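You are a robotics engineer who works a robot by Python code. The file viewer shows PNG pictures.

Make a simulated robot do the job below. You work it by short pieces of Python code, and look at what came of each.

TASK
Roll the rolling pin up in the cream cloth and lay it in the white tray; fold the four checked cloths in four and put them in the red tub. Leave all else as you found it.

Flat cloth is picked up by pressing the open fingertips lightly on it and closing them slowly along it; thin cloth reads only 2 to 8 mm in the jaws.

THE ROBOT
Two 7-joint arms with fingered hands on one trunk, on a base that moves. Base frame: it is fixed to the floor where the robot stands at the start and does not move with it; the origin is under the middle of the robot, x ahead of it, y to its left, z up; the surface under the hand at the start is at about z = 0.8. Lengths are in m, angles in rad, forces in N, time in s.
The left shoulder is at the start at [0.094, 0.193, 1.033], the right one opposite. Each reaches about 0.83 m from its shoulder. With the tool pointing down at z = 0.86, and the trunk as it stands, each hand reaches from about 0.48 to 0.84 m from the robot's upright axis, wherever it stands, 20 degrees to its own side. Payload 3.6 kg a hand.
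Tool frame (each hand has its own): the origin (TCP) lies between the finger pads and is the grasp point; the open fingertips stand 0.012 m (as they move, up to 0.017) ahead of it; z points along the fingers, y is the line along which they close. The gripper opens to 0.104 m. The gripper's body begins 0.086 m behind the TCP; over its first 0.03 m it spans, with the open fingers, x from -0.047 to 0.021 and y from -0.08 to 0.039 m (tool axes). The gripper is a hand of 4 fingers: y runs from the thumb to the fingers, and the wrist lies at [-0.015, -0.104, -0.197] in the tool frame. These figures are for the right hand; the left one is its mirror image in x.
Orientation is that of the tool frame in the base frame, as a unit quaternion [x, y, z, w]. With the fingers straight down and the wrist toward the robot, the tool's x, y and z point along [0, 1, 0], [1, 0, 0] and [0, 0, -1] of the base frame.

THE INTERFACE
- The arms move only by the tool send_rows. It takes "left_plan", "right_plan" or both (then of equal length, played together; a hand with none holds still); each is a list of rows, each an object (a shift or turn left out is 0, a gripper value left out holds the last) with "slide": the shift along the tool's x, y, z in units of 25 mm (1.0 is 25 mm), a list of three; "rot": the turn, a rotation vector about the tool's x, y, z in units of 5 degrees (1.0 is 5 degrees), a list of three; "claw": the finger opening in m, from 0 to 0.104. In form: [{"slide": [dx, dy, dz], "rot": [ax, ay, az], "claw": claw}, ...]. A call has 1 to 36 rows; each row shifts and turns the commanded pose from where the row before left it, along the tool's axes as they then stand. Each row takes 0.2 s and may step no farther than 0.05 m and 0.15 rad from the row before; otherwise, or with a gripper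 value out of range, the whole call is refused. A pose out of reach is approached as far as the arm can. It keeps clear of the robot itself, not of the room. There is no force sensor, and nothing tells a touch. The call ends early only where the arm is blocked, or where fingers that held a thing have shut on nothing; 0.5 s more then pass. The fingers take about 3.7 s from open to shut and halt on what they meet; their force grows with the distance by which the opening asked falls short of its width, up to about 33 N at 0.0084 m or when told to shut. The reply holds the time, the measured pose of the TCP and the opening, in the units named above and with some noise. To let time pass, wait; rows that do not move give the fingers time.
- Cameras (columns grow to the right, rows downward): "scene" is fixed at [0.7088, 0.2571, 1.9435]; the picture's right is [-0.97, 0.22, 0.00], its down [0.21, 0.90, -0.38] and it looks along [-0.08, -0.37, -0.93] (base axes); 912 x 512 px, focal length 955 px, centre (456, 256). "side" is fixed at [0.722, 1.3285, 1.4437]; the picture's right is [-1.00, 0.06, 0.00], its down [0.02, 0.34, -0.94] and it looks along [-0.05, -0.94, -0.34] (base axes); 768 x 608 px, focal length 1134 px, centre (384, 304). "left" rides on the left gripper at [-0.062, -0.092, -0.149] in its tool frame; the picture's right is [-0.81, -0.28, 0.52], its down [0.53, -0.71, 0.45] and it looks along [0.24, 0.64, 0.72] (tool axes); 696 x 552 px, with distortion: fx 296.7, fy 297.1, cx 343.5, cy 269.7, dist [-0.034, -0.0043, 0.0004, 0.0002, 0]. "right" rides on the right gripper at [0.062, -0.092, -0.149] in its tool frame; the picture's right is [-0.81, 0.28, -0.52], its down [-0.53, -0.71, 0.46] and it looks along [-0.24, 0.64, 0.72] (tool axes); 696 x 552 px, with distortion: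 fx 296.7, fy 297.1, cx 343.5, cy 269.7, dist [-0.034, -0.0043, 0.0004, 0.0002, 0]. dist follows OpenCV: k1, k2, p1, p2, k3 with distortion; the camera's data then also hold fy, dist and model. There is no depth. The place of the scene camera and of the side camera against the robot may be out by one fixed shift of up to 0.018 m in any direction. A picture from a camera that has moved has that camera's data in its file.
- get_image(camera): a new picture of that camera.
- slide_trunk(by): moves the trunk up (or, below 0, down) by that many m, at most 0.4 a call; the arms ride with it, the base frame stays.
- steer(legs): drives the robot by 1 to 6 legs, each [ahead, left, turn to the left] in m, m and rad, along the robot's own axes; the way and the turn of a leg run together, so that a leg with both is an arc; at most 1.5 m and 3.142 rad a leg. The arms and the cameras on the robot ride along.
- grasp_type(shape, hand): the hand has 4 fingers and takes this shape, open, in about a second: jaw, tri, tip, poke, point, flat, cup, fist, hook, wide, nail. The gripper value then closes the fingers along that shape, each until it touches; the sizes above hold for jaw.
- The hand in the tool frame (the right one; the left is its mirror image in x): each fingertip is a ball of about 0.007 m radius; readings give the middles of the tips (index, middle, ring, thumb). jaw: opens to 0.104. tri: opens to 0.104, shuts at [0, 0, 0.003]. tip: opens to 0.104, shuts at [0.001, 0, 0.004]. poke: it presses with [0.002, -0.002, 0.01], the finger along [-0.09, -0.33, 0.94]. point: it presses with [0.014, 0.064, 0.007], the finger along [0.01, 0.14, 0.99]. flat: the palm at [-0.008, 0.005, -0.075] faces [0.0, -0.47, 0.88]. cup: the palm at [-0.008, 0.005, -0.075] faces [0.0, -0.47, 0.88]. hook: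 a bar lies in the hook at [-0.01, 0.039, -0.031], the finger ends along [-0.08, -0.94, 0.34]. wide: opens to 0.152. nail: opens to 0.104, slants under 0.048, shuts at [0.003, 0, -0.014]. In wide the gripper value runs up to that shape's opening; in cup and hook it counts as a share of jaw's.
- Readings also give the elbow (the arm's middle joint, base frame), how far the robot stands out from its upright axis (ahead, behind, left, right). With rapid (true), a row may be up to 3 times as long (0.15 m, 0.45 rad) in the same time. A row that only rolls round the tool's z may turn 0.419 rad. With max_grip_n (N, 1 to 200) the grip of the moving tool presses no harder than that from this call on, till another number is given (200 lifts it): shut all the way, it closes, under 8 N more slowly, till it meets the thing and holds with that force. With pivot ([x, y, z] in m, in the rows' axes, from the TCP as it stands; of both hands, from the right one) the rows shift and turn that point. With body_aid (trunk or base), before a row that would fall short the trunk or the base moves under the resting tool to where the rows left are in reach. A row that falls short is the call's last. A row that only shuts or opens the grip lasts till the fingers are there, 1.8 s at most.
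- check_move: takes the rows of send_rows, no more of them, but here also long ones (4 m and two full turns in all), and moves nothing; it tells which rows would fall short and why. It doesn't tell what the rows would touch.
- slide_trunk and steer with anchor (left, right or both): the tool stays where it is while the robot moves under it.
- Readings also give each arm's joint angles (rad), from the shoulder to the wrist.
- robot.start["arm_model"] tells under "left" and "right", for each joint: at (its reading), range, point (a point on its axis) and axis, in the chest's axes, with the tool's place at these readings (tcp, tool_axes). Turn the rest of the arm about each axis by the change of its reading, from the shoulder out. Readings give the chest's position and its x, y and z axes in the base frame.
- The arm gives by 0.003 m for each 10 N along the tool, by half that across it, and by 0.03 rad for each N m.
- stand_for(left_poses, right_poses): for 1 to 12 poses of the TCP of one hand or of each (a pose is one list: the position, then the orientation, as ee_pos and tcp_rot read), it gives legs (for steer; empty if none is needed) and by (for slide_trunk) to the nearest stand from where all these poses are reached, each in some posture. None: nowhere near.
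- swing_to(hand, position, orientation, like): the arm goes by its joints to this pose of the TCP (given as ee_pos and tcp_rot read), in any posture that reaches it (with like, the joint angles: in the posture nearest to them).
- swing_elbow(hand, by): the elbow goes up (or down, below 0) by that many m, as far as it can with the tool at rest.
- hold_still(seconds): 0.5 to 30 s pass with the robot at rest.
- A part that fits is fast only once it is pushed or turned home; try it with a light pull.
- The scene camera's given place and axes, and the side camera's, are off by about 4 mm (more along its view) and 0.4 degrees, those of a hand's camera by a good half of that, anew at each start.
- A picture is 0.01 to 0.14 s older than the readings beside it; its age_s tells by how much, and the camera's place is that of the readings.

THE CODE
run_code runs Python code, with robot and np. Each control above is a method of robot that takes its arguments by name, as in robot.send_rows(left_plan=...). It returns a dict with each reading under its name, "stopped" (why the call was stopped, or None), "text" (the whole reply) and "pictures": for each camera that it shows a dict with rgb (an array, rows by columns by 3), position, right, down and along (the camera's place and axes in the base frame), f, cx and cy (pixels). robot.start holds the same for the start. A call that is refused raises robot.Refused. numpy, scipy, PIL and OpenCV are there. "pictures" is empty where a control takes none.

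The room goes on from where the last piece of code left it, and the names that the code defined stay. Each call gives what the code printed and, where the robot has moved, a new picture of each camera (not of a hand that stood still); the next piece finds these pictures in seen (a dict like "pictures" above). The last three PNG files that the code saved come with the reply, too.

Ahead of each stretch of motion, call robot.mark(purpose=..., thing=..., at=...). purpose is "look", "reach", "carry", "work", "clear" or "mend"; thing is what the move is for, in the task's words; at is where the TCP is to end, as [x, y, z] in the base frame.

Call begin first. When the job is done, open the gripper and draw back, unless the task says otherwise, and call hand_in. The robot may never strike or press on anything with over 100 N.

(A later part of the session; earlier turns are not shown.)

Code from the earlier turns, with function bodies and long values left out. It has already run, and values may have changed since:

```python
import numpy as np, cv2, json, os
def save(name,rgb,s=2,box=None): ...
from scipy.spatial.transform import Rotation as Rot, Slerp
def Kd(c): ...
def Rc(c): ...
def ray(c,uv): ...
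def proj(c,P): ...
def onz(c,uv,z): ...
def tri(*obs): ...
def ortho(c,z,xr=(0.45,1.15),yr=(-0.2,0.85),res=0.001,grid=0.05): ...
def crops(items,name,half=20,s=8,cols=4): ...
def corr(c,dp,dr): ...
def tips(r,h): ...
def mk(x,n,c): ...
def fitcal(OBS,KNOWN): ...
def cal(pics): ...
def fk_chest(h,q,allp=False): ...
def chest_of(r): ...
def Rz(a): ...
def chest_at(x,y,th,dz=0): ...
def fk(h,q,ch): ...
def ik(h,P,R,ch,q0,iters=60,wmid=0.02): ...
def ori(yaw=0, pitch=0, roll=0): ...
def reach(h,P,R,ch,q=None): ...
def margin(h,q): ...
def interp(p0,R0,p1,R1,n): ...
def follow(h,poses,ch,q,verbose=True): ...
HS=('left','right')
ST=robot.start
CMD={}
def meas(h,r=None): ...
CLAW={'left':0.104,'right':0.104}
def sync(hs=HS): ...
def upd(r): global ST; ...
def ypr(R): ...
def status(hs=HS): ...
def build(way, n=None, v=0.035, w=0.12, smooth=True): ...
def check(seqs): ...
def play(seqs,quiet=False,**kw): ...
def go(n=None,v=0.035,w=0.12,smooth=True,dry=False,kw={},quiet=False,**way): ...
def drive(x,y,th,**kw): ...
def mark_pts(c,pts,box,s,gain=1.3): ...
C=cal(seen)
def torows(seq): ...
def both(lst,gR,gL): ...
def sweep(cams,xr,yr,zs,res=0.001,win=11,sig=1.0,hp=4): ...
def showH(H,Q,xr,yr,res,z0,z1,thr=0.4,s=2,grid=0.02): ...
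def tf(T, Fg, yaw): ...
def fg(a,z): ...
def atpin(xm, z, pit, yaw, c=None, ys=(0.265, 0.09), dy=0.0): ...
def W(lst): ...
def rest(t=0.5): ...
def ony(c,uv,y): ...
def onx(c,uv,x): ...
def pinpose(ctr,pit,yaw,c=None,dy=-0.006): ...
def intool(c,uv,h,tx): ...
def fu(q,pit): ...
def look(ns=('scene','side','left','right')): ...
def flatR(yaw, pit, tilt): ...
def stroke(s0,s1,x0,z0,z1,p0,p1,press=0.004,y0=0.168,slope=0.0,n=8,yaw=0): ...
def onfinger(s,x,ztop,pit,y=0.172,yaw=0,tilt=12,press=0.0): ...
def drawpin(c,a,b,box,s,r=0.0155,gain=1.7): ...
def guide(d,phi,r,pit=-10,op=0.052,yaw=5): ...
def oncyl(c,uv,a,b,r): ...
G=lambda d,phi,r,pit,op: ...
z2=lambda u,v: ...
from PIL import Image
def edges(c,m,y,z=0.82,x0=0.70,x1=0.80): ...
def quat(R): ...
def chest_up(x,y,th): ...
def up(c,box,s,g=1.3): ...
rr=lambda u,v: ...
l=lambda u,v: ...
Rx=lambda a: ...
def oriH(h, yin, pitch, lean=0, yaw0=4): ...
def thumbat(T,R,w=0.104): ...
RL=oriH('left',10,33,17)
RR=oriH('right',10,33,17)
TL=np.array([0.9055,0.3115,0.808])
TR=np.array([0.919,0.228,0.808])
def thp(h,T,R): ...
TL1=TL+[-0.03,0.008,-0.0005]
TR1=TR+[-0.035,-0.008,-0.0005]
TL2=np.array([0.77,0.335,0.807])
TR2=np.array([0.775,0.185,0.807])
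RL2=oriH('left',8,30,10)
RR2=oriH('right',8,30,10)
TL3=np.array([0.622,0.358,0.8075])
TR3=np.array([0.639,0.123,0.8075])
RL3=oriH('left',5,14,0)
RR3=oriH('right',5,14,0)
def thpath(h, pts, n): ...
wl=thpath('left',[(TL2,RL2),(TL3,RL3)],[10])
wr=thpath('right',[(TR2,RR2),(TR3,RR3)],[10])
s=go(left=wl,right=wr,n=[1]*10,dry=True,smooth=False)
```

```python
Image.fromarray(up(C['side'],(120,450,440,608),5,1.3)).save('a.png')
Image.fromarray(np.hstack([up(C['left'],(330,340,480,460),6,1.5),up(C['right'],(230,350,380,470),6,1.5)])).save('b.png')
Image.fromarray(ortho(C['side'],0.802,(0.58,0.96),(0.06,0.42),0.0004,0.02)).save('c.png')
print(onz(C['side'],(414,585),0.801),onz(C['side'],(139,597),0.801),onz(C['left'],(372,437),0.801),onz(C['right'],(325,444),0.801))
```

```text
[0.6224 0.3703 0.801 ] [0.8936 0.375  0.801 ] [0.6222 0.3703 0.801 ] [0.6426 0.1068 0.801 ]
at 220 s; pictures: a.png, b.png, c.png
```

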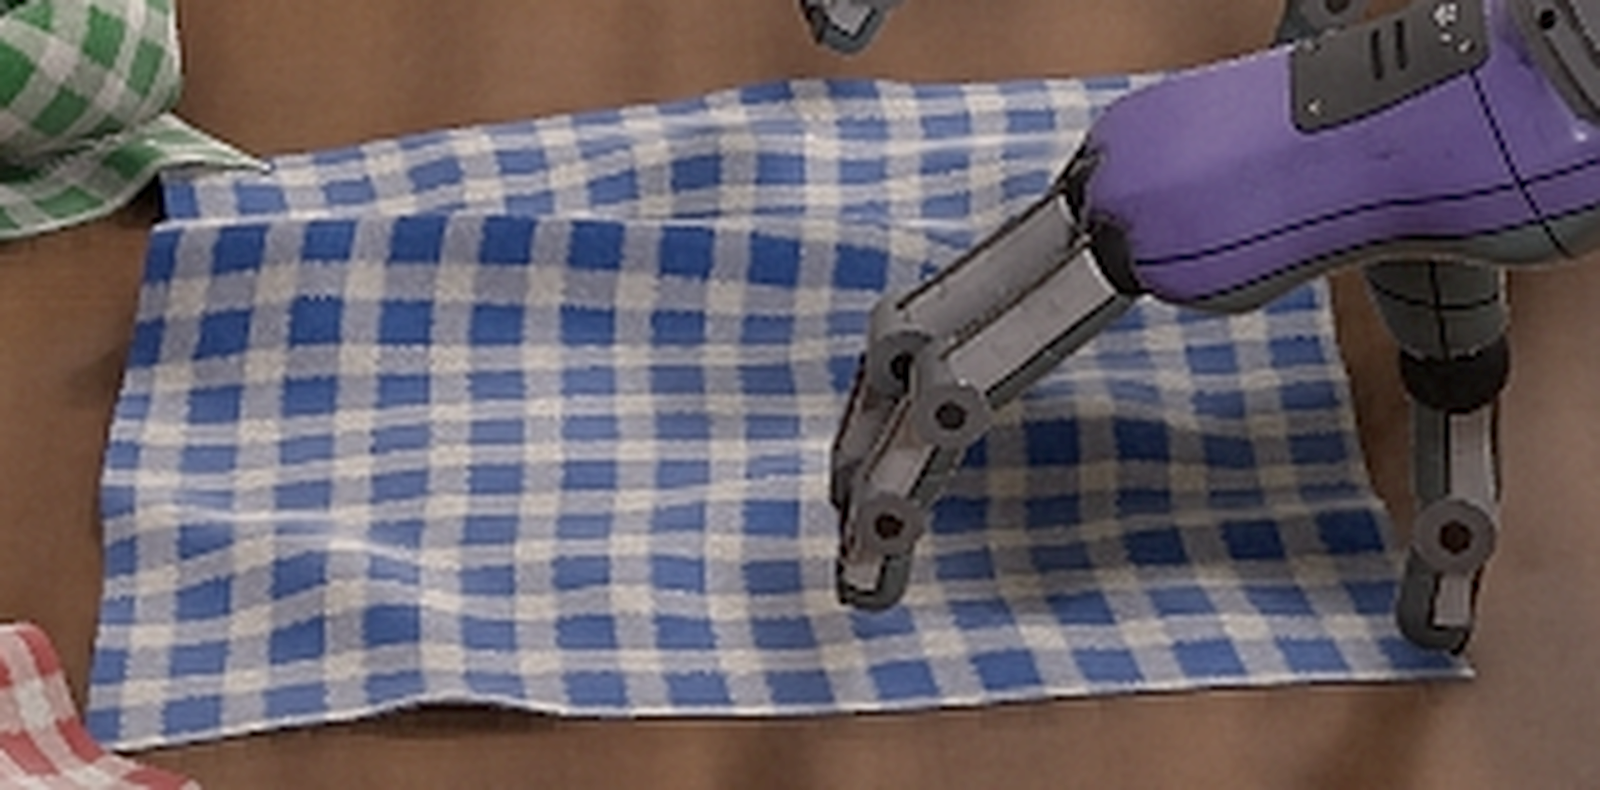

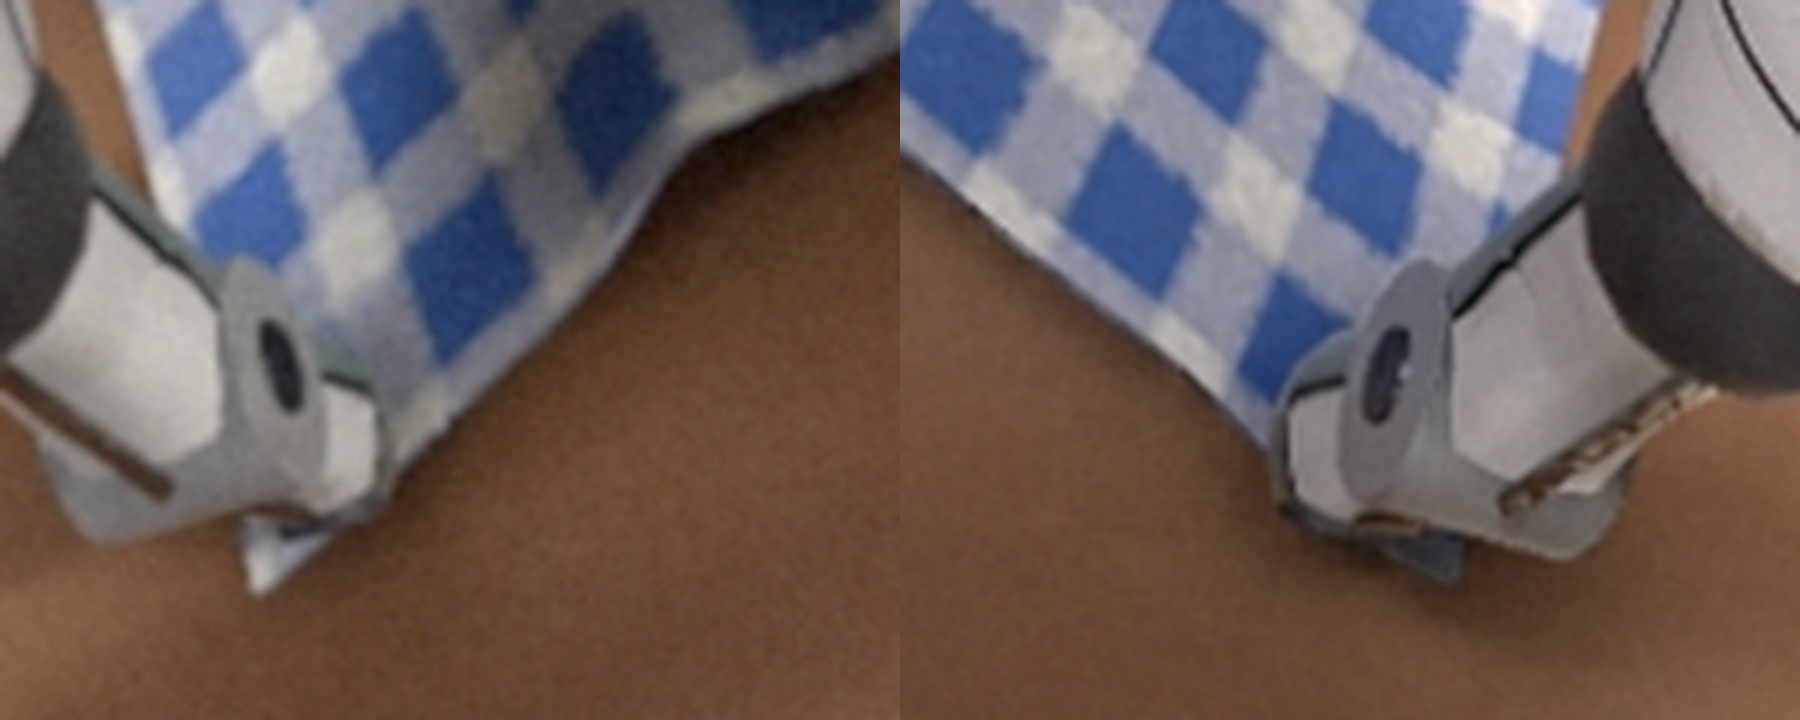

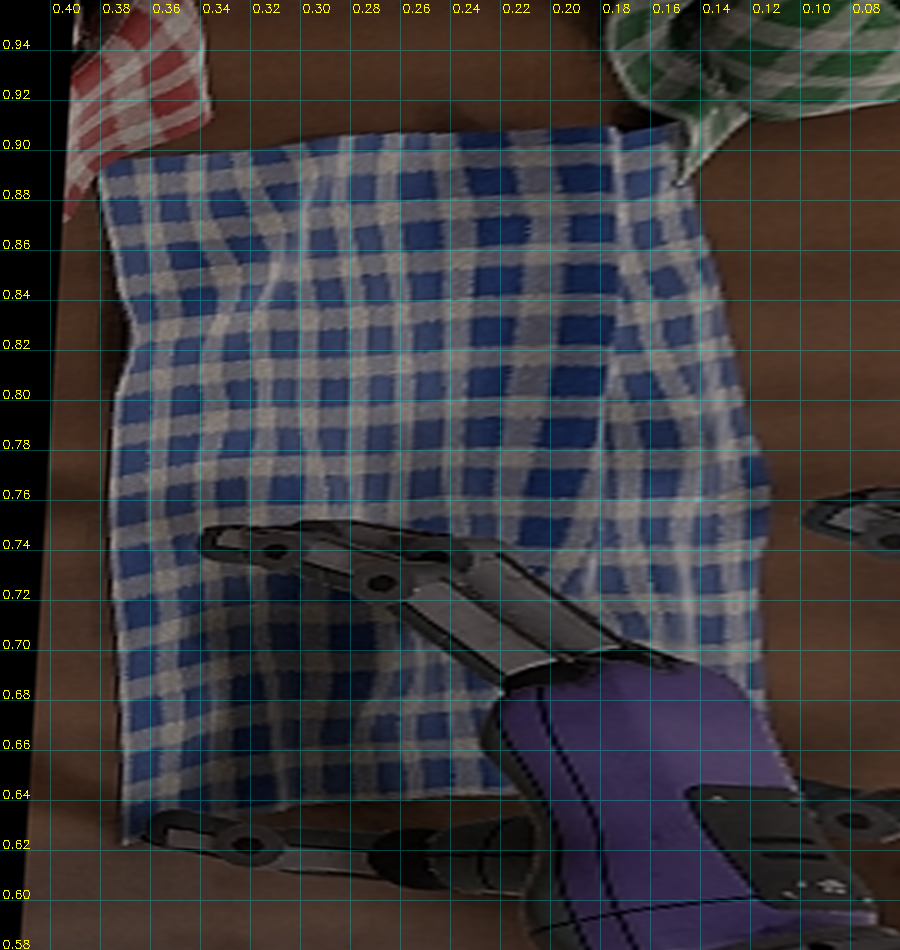

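```python
def dirv(yaw): return Rz(np.radians(yaw))@np.array([1.,0,0])
def pinchrows(T,yaw,span=0.07,z=0.806,frac=0.75,n=13,drift=(0,0,0),end=0.0195):
    T=np.array([T[0],T[1],z]);f=dirv(yaw);Fg=T+span*f;tr=span-end;out=[]
    for i in range(1,n+1):
        t=i/n;d=np.array(drift)*t
        out.append(tf(T+f*tr*frac*t+d,Fg-f*tr*(1-frac)*t+d,yaw))
    p,R,c=out[-1]
    return out+[(p,R,0.0),(p,R,0.0)]
def levelrows(h,T0,T1,yaw,span=0.07,n=9,z=0.806):
    # from the present thumb-press pose to both sides on the cloth, the thumb staying put
    p0,R0=CMD[h];c0=CLAW[h]
    T1=np.array([T1[0],T1[1],0.8085]);p1,R1,c1=tf(T1,T1+span*dirv(yaw)+[0,0,0.008],yaw)
    th=lambda c:np.array([0,-(c/2+0.0078),0.003])
    a=p0+R0@th(c0);b=p1+R1@th(c1);out=[]
    for i in range(1,n+1):
        t=i/n;R=Rot.from_rotvec(t*Rot.from_matrix(R1@R0.T).as_rotvec()).as_matrix()@R0;c=c0+(c1-c0)*t
        out.append((a+(b-a)*t-R@th(c),R,c))
    Tz=np.array([T1[0],T1[1],z])
    out.append(tf(Tz+[0,0,0.001],Tz+span*dirv(yaw)+[0,0,0.004],yaw));out.append(tf(Tz,Tz+span*dirv(yaw),yaw));out.append(out[-1])
    return out
robot.mark(purpose='reach',thing='blue checked cloth, front corners',at=[0.675,0.24,0.81])
PL,PR=(0.626,0.362),(0.643,0.119)
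wl=levelrows('left',TL3,PL,-4);wr=levelrows('right',TR3,PR,14)
go(left=wl,right=wr,n=[1]*len(wl),smooth=False)
for h in HS: print(tips(ST,h).round(4))
look()
Image.fromarray(np.hstack([up(C['left'],(250,200,500,470),3,1.4),up(C['right'],(200,200,450,470),3,1.4)])).save('a.png')
Image.fromarray(up(C['side'],(260,420,460,608),5,1.3)).save('b.png')
```

```text
rows 12
t=224.0 stopped=None base=[0.1168, 0.2505, 0.055]
  left [0.6609 0.359  0.8135] ypr [-4.2  0.6  0. ] meas-cmd mm [ 0.  -0.6  4. ] deg [ 0.   0.2 -0.2] w 0.055 q [ 2.14  0.72 -1.57  2.04  0.88 -1.33  1.28] elb [0.442, 0.647, 1.016]
  right [0.6762 0.1286 0.8126] ypr [13.9  0.7  0.2] meas-cmd mm [-0.7  1.1  3.1] deg [ 0.2  0.2 -0.1] w 0.0537 q [ 2.24  0.97 -1.7   2.07 -2.17  1.1  -2.06] elb [0.436, -0.164, 1.037]
[[0.6946 0.3501 0.8101]
 [0.6963 0.3675 0.8097]
 [0.6983 0.3843 0.8135]
 [0.626  0.3608 0.8103]]
[[0.7088 0.1423 0.8092]
 [0.7136 0.1265 0.8094]
 [0.717  0.1098 0.8132]
 [0.6431 0.1211 0.8088]]
at 224 s; pictures: scene, right, left, side, a.png, b.png
```

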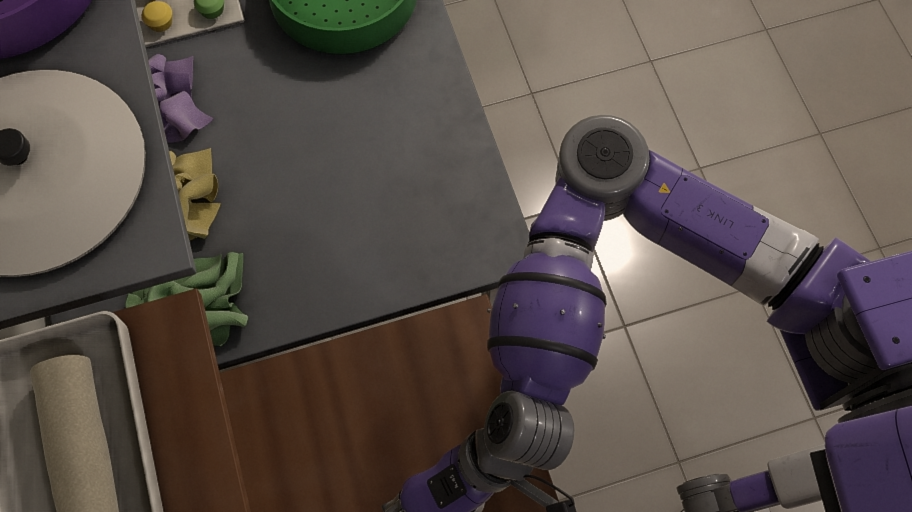

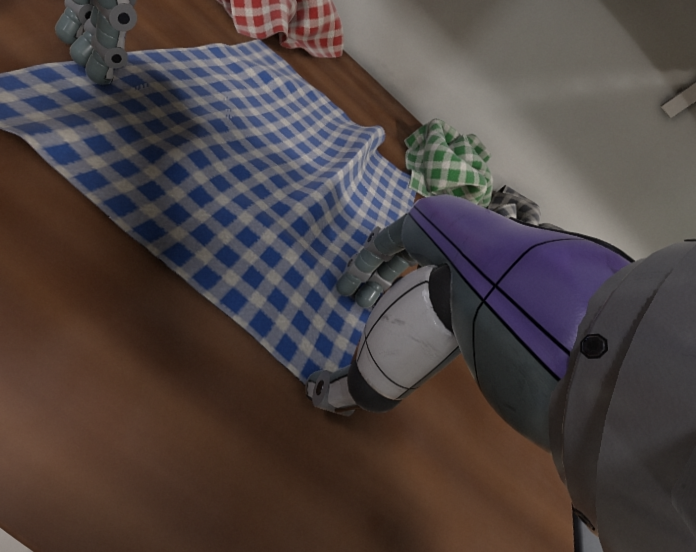

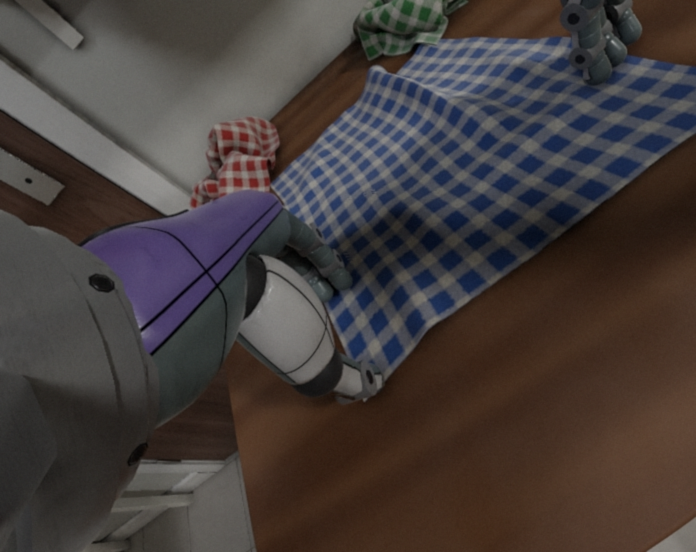

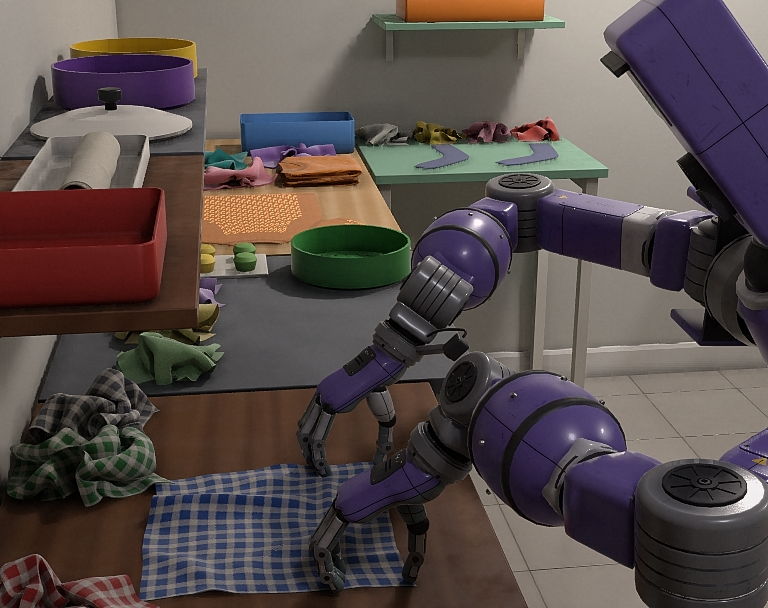

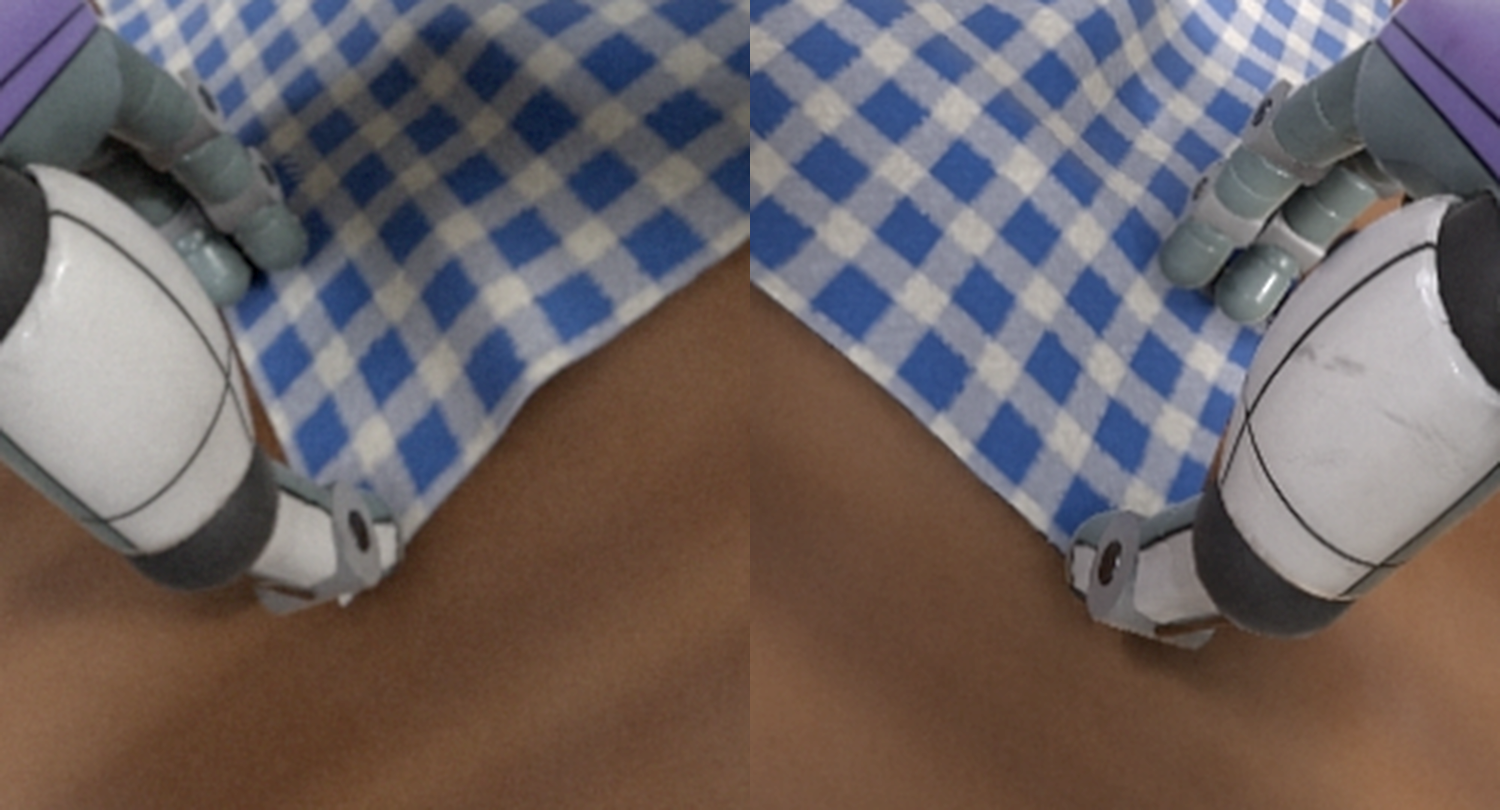

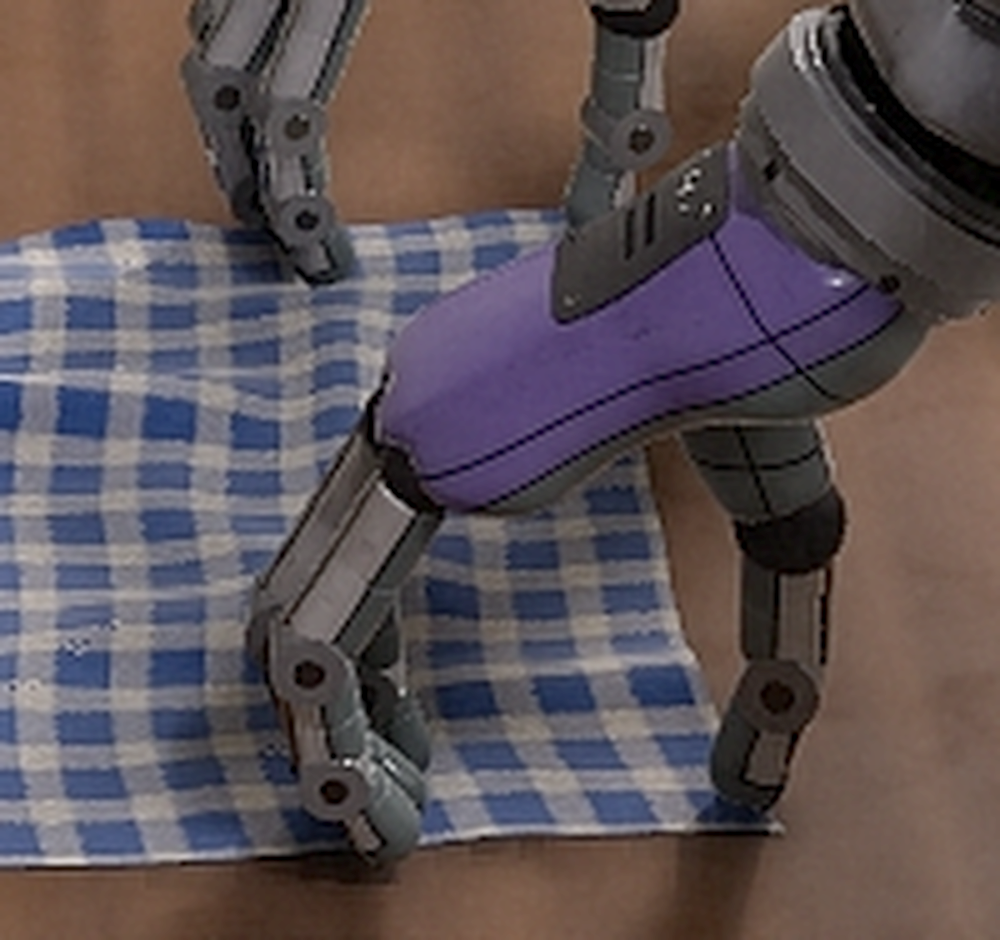

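```python
wl=pinchrows(PL,-4,z=0.8068,drift=(0,0.003,0));wr=pinchrows(PR,14,z=0.806,drift=(0,-0.003,0))
go(left=wl,right=wr,n=[1]*len(wl),smooth=False)
print([ST[h+'_fingertips'] for h in HS])
pl,Rl=CMD['left'];pr,Rr_=CMD['right']
robot.mark(purpose='work',thing='blue checked cloth, first fold',at=[0.66,0.24,1.06])
go(left=[(pl+[0,0,0.012],None),(pl+[-0.005,0.001,0.045],None)],right=[(pr+[0,0,0.012],None),(pr+[-0.005,-0.001,0.045],None)],n=[2,2])
print([ST[h+'_fingertips'] for h in HS])
look()
Image.fromarray(np.hstack([up(C['left'],(250,200,500,470),3,1.4),up(C['right'],(200,200,450,470),3,1.4)])).save('a.png')
Image.fromarray(up(C['side'],(260,400,460,608),5,1.3)).save('b.png')
```

```text
rows 15
t=228.0 stopped=None base=[0.1167, 0.2505, 0.055]
  left [0.6725 0.3602 0.8128] ypr [-4.3  2.8  0. ] meas-cmd mm [-0.8 -1.5  2.5] deg [ 0.   0.  -0.3] w 0.0046 q [ 2.12  0.72 -1.57  2.02  0.84 -1.3   1.27] elb [0.442, 0.647, 1.013]
  right [0.687  0.1298 0.8113] ypr [14.3  2.9  0.4] meas-cmd mm [-2.   2.3  1.8] deg [0.4 0.  0.3] w 0.0066 q [ 2.22  0.96 -1.7   2.05 -2.22  1.07 -2.05] elb [0.437, -0.163, 1.034]
[[[-0.0048, 0.0119, 0.0037], [0.0107, 0.0062, 0.0009], [0.0286, 0.0057, 0.0004], [0.0, 0.0032, -0.0016]], [[0.0074, 0.0101, 0.0029], [-0.012, 0.0106, 0.003], [-0.027, 0.0071, 0.0001], [-0.0019, 0.0036, -0.0036]]]
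rows 4
t=229.3 stopped=None base=[0.1167, 0.2505, 0.055]
  left [0.6678 0.362  0.8538] ypr [-4.1  2.4  0.2] meas-cmd mm [-0.5 -0.7 -1.5] deg [ 0.3  0.4 -0.1] w 0.0035 q [ 2.21  0.73 -1.53  2.05  0.95 -1.37  1.24] elb [0.441, 0.649, 1.035]
  right [0.6824 0.1281 0.8534] ypr [14.1  2.6  0.3] meas-cmd mm [-1.6  1.6 -1.1] deg [0.2 0.4 0.1] w 0.0042 q [ 2.3   0.98 -1.65  2.08 -2.1   1.14 -2.1 ] elb [0.433, -0.166, 1.05]
[[[-0.0067, 0.0128, 0.0038], [0.0111, 0.0063, 0.002], [0.0282, 0.0048, 0.0002], [-0.0013, 0.0044, -0.0025]], [[0.0071, 0.0109, 0.0038], [-0.0105, 0.0109, 0.0038], [-0.0262, 0.0062, 0.0002], [-0.002, 0.0035, -0.0024]]]
at 230 s; pictures: scene, right, left, side, a.png, b.png
```

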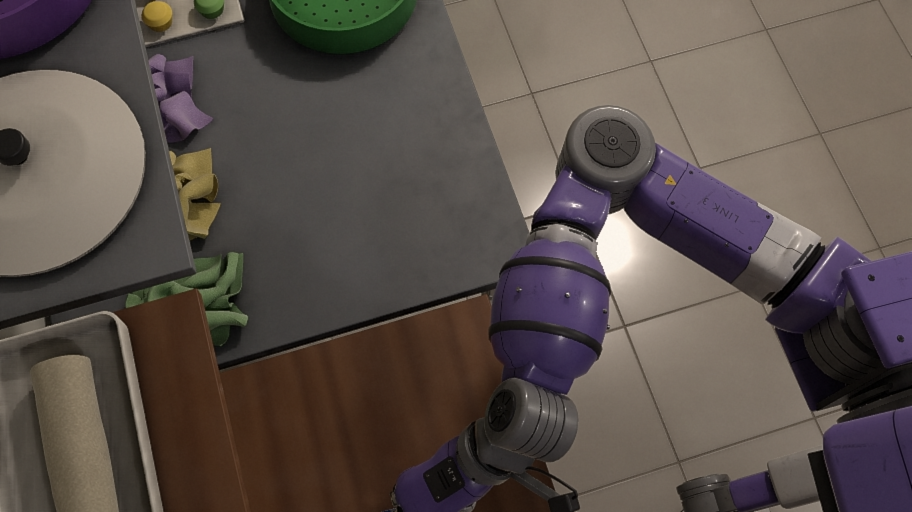

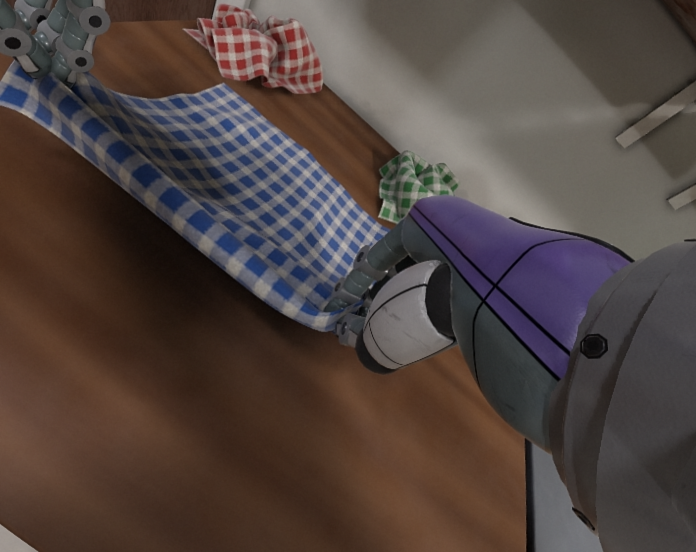

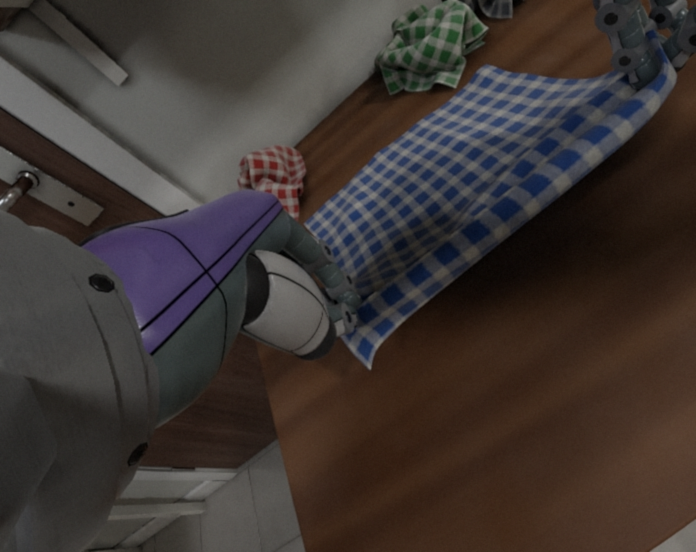

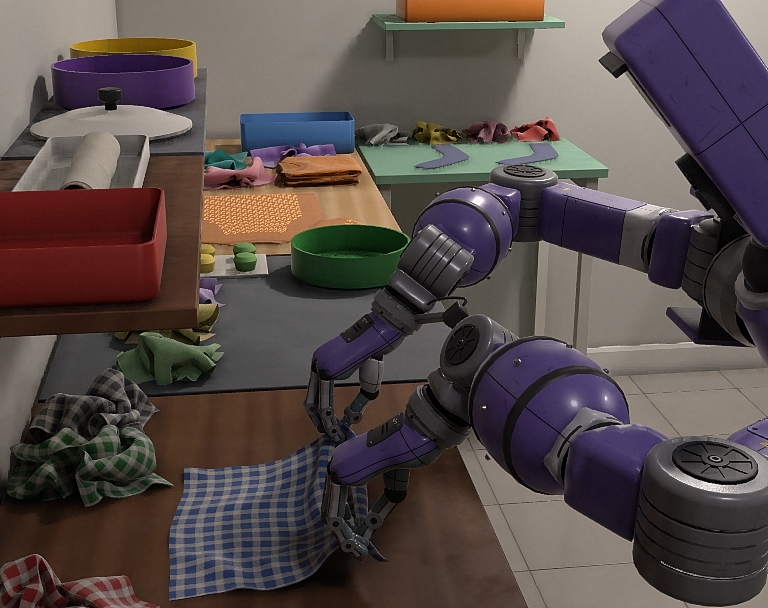

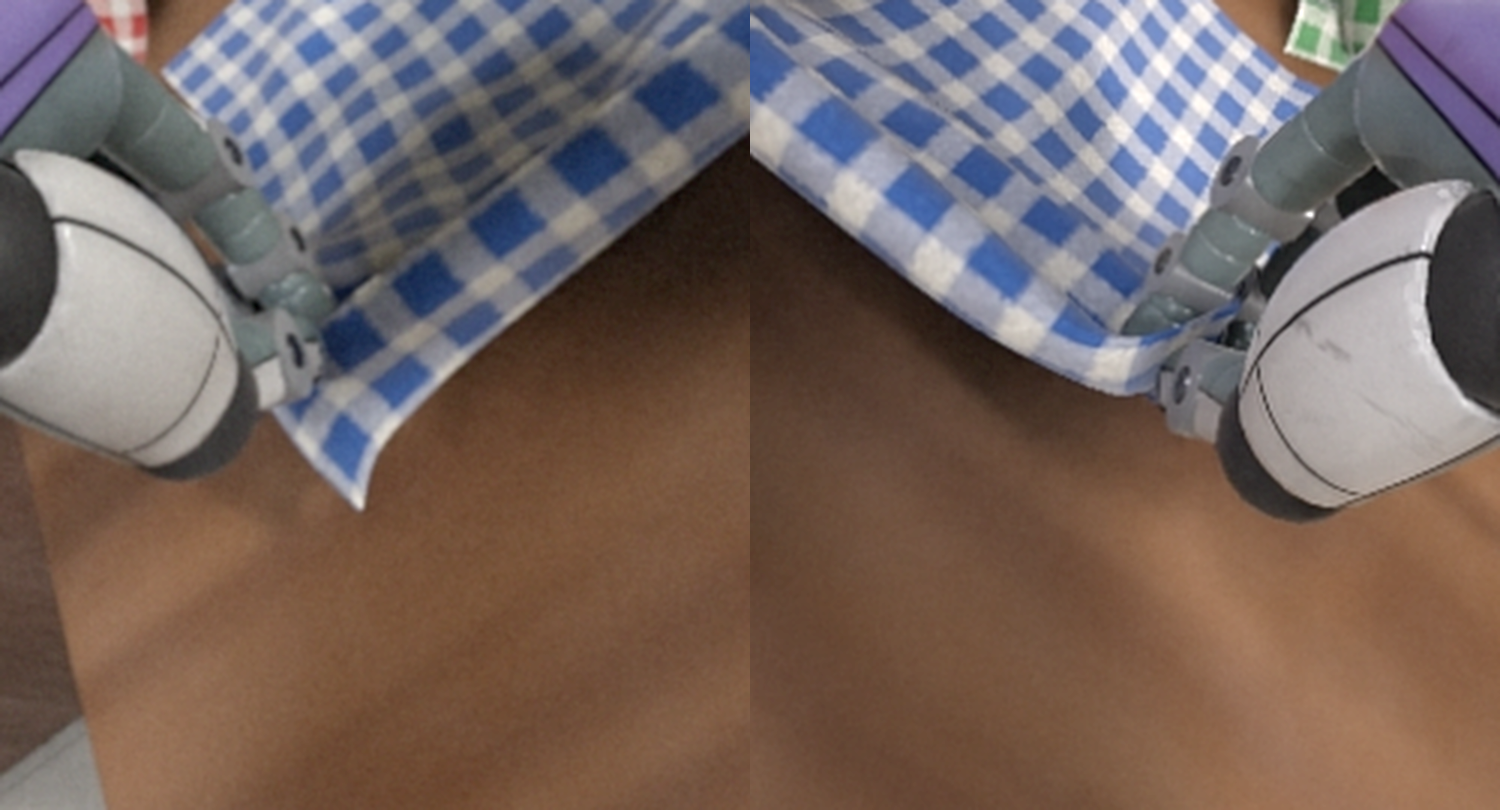

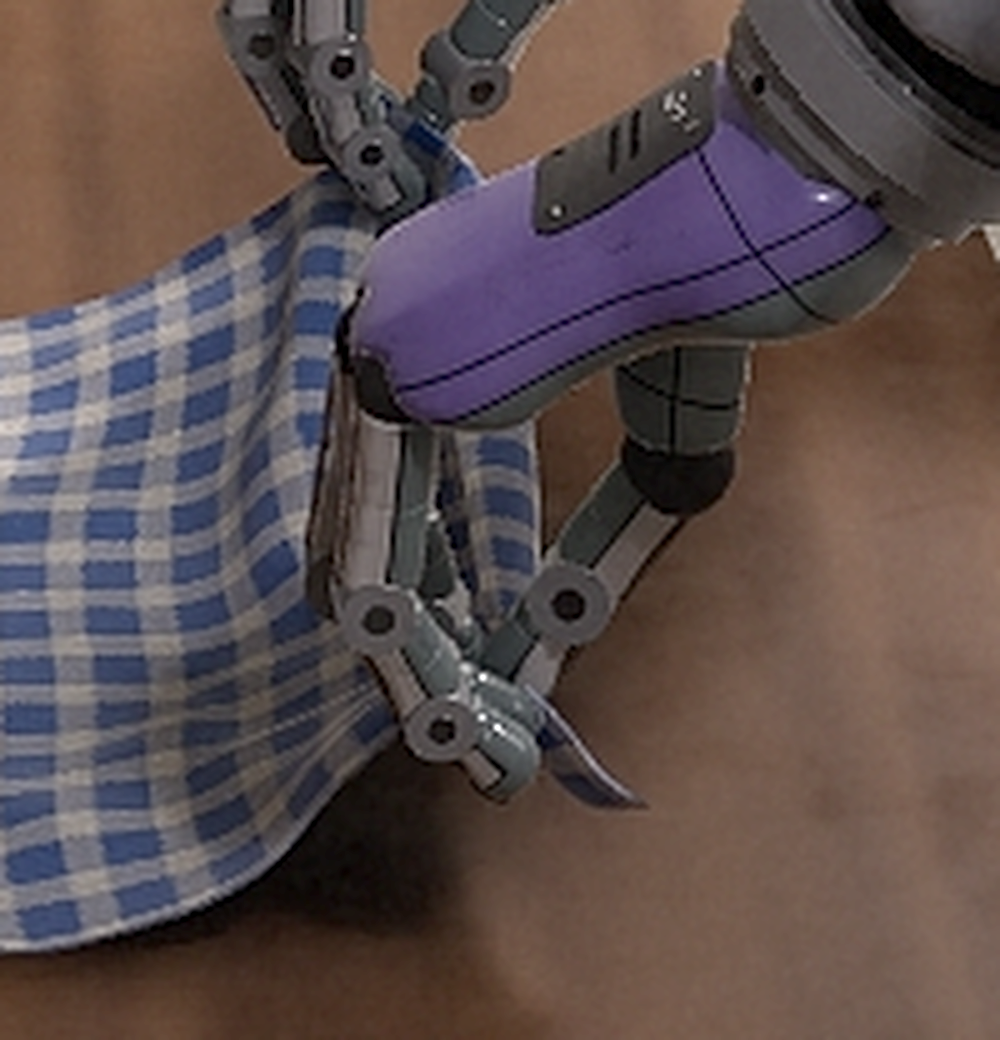

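```python
def pair(xc,yc,z,sep=0.238,yaw=3.5,pitch=3,yin=(7,9),dz=0,dx=0):
    f=dirv(yaw);n_=np.array([-f[1],f[0],0]);c=np.array([xc,yc,z])
    return (c+n_*sep/2+[0,0,dz/2]+f*dx/2,ori(yaw-yin[0],pitch)),(c-n_*sep/2-[0,0,dz/2]-f*dx/2,ori(yaw+yin[1],pitch))
def go2(ps,n,**kw): return go(left=[p[0] for p in ps],right=[p[1] for p in ps],n=n,**kw)
ps=[pair(0.655,0.24,0.94,pitch=5,dz=0.004),pair(0.632,0.235,1.02,pitch=8,dz=0.01),pair(0.625,0.232,1.06,pitch=10,dz=0.012)]
s=go2(ps,[4,4,3],dry=True); play(s)
print([ST[h+'_fingertips'] for h in HS])
look()
Image.fromarray(up(C['side'],(280,230,560,608),3,1.3)).save('b.png')
```

```text
rows 11 every row is in reach
left fingertips at the last pose, as now bent (base frame): [[0.631, 0.342, 1.062], [0.625, 0.361, 1.063], [0.625, 0.378, 1.065], [0.621, 0.349, 1.066]]
right fingertips at the last pose, as now bent (base frame): [[0.642, 0.122, 1.051], [0.646, 0.105, 1.051], [0.643, 0.088, 1.054], [0.636, 0.112, 1.056]]
rows 11
t=232.1 stopped=None base=[0.1167, 0.2505, 0.055]
  left [0.6174 0.3492 1.0647] ypr [-3.9  9.3  0.1] meas-cmd mm [-0.3 -1.6 -1.3] deg [ 0.1  0.7 -0.4] w 0.0035 q [ 2.6   0.68 -1.27  2.05  1.32 -1.66  1.22] elb [0.427, 0.637, 1.14]
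  right [0.6316 0.1141 1.0534] ypr [12.9  9.9  0.3] meas-cmd mm [-0.7  0.9 -0.6] deg [0.2 0.1 0.4] w 0.004 q [ 2.64  1.03 -1.36  2.13 -1.73  1.47 -2.18] elb [0.401, -0.178, 1.117]
[[[-0.0067, 0.0128, 0.0038], [0.0111, 0.0063, 0.002], [0.0282, 0.0048, 0.0002], [-0.0013, 0.0044, -0.0025]], [[0.0082, 0.0103, 0.0041], [-0.0107, 0.0124, 0.004], [-0.0277, 0.0046, 0.0004], [-0.002, 0.0035, -0.0024]]]
at 234 s; pictures: scene, right, left, side, b.png
```

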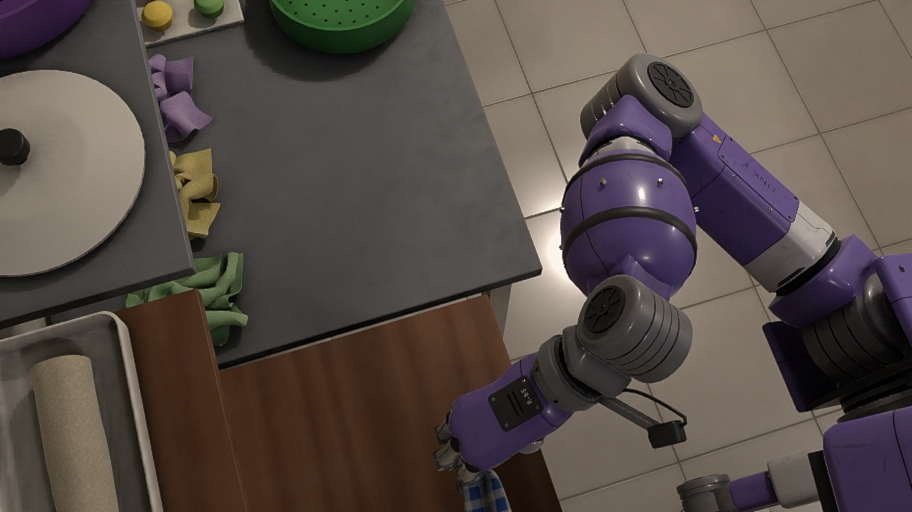

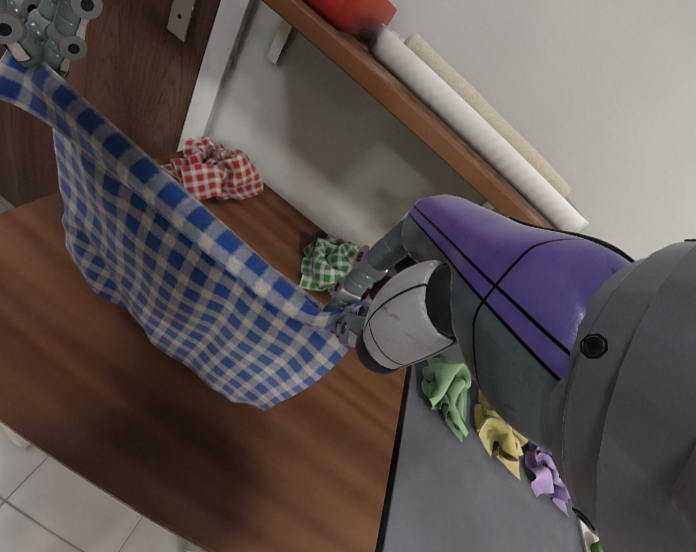

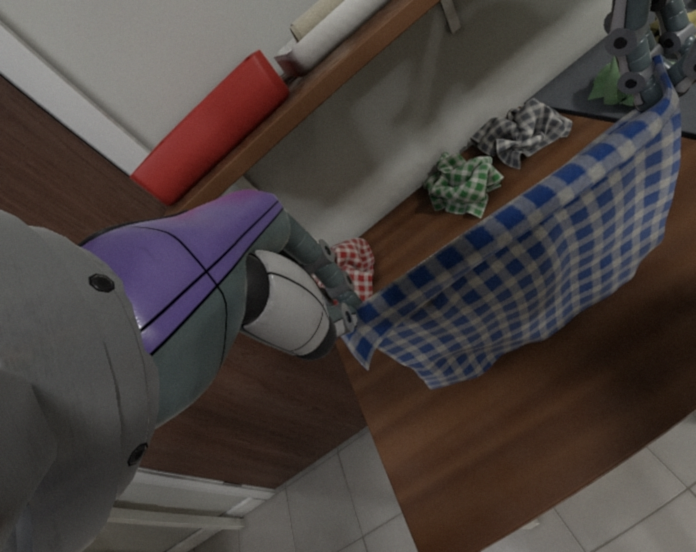

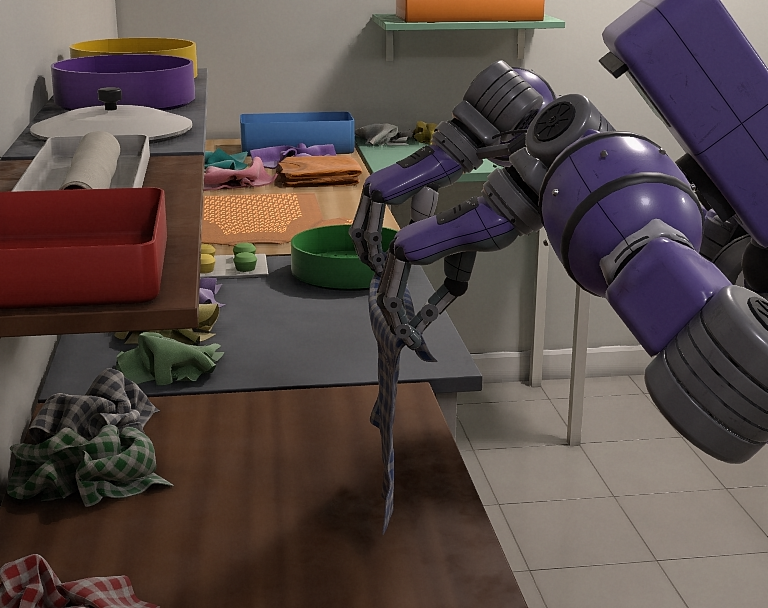

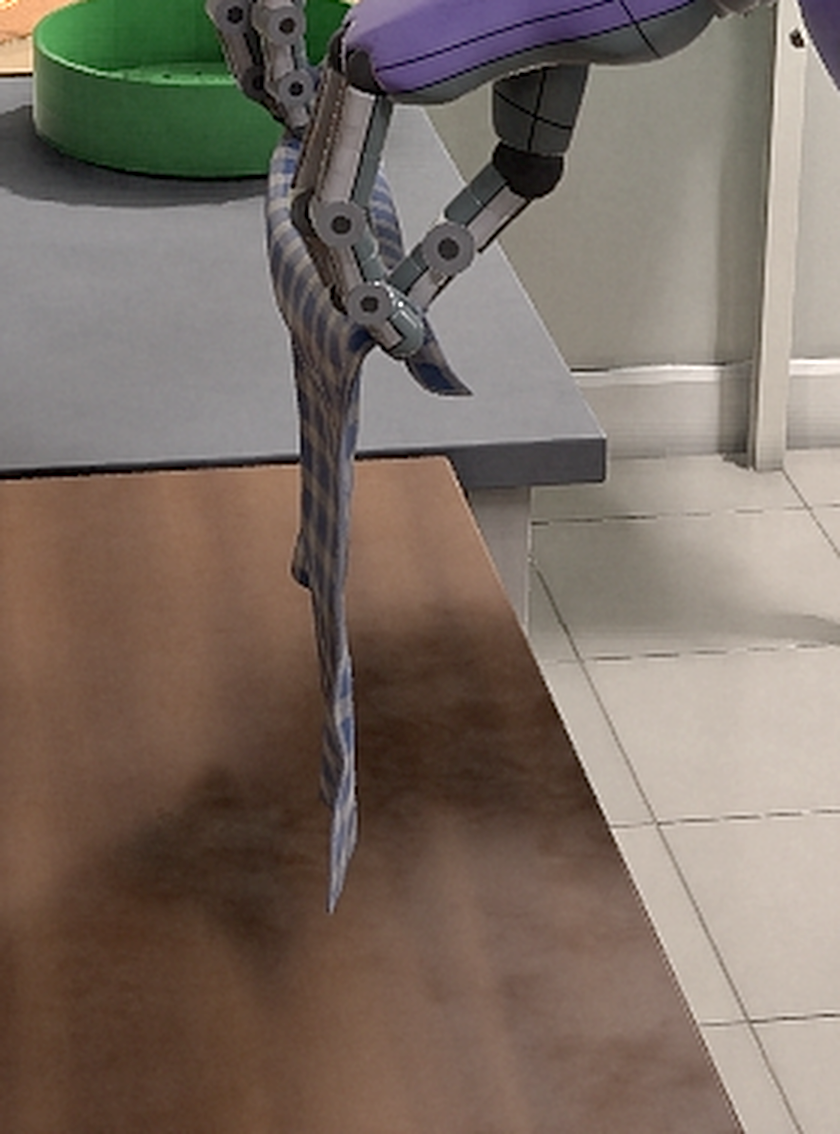

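```python
L,Rr,S=C['left'],C['right'],C['side']
print('BL',tri((L,(430,389)),(S,(390,534))),tri((Rr,(67,247)),(S,(390,534))))
print('BR',tri((Rr,(265,410)),(L,(664,232))),tri((Rr,(265,410)),(S,(380,425))))
print('FL',tri((L,(368,369)),(S,(437,361))))
def vortho(c,p0,yaw,w=0.17,zr=(0.79,1.09),res=0.0005):
    f=dirv(yaw);n_=np.array([-f[1],f[0],0]);ss=np.arange(w,-w,-res);zs=np.arange(zr[1],zr[0],-res)
    Zz,Ss=np.meshgrid(zs,ss,indexing='ij');P=np.array([p0[0],p0[1],0])+Ss[...,None]*n_+Zz[...,None]*np.array([0,0,1.])
    uv=proj(c,P.reshape(-1,3)).astype(np.float32)
    im=cv2.remap(np.ascontiguousarray(c['rgb']),uv[:,0].reshape(Zz.shape),uv[:,1].reshape(Zz.shape),cv2.INTER_CUBIC)
    im=np.clip(im*1.4,0,255).astype(np.uint8)
    for z in np.arange(0.8,zr[1],0.02):
        k=int((zr[1]-z)/res);cv2.line(im,(0,k),(15,k),(255,255,0),1);cv2.putText(im,'%.2f'%z,(2,k-2),0,0.4,(255,255,0),1)
    for y in np.arange(-0.16,0.161,0.04):
        k=int((w-y)/res);cv2.line(im,(k,0),(k,15),(255,255,0),1);cv2.putText(im,'%.2f'%(p0[1]+y),(k+2,12),0,0.4,(255,255,0),1)
    return im
Image.fromarray(np.hstack([vortho(c,(0.644,0.23),3.5) for c in (L,Rr)])).save('a.png')
```

```text
BL (array([0.6485, 0.3617, 0.8565]), array([0.0028, 0.0028])) (array([0.6492, 0.3608, 0.856 ]), array([0.0035, 0.0035]))
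BR (array([0.6371, 0.0987, 0.9037]), array([0.0023, 0.0023])) (array([0.6496, 0.0923, 0.8483]), array([0.0097, 0.0097]))
FL (array([0.6012, 0.3561, 1.0367]), array([0.0004, 0.0004]))
at 234 s; pictures: a.png
```

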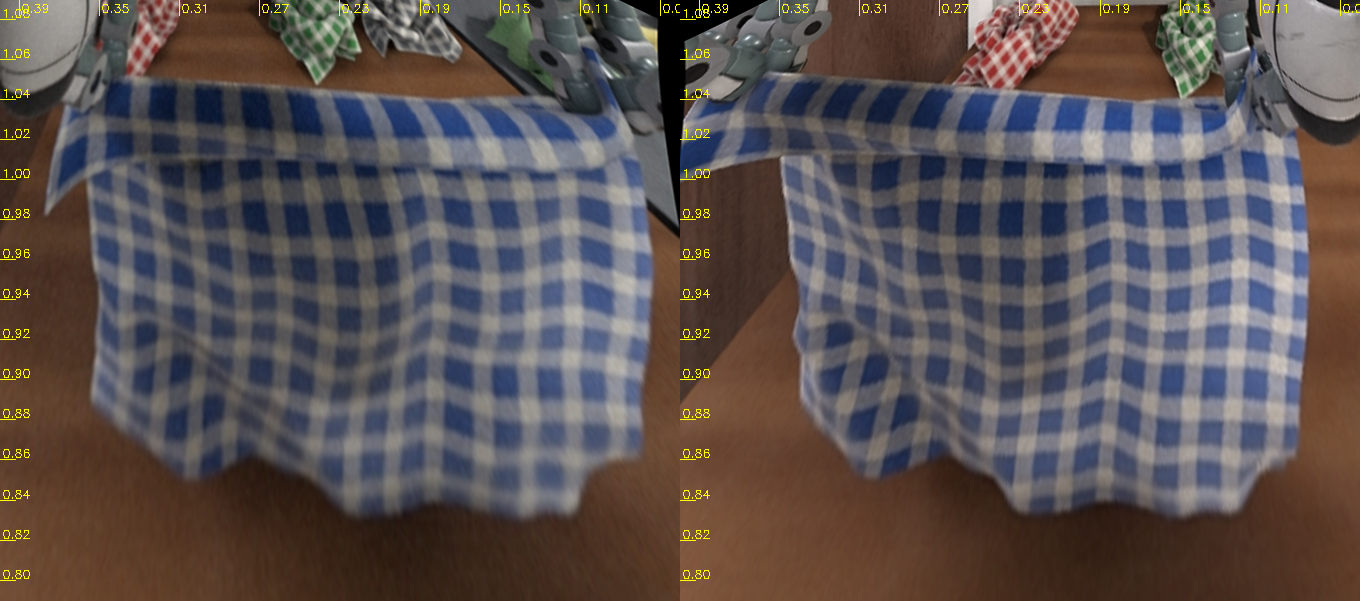

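```python
look()
L,Rr,S=C['left'],C['right'],C['side']
Image.fromarray(up(L,(340,170,696,410),4,1.4)).save('a.png')
Image.fromarray(up(Rr,(20,100,370,430),4,1.2)).save('b.png')
Image.fromarray(up(S,(350,340,430,545),7,1.4)).save('c.png')
```

```text
at 234 s; pictures: a.png, b.png, c.png
```

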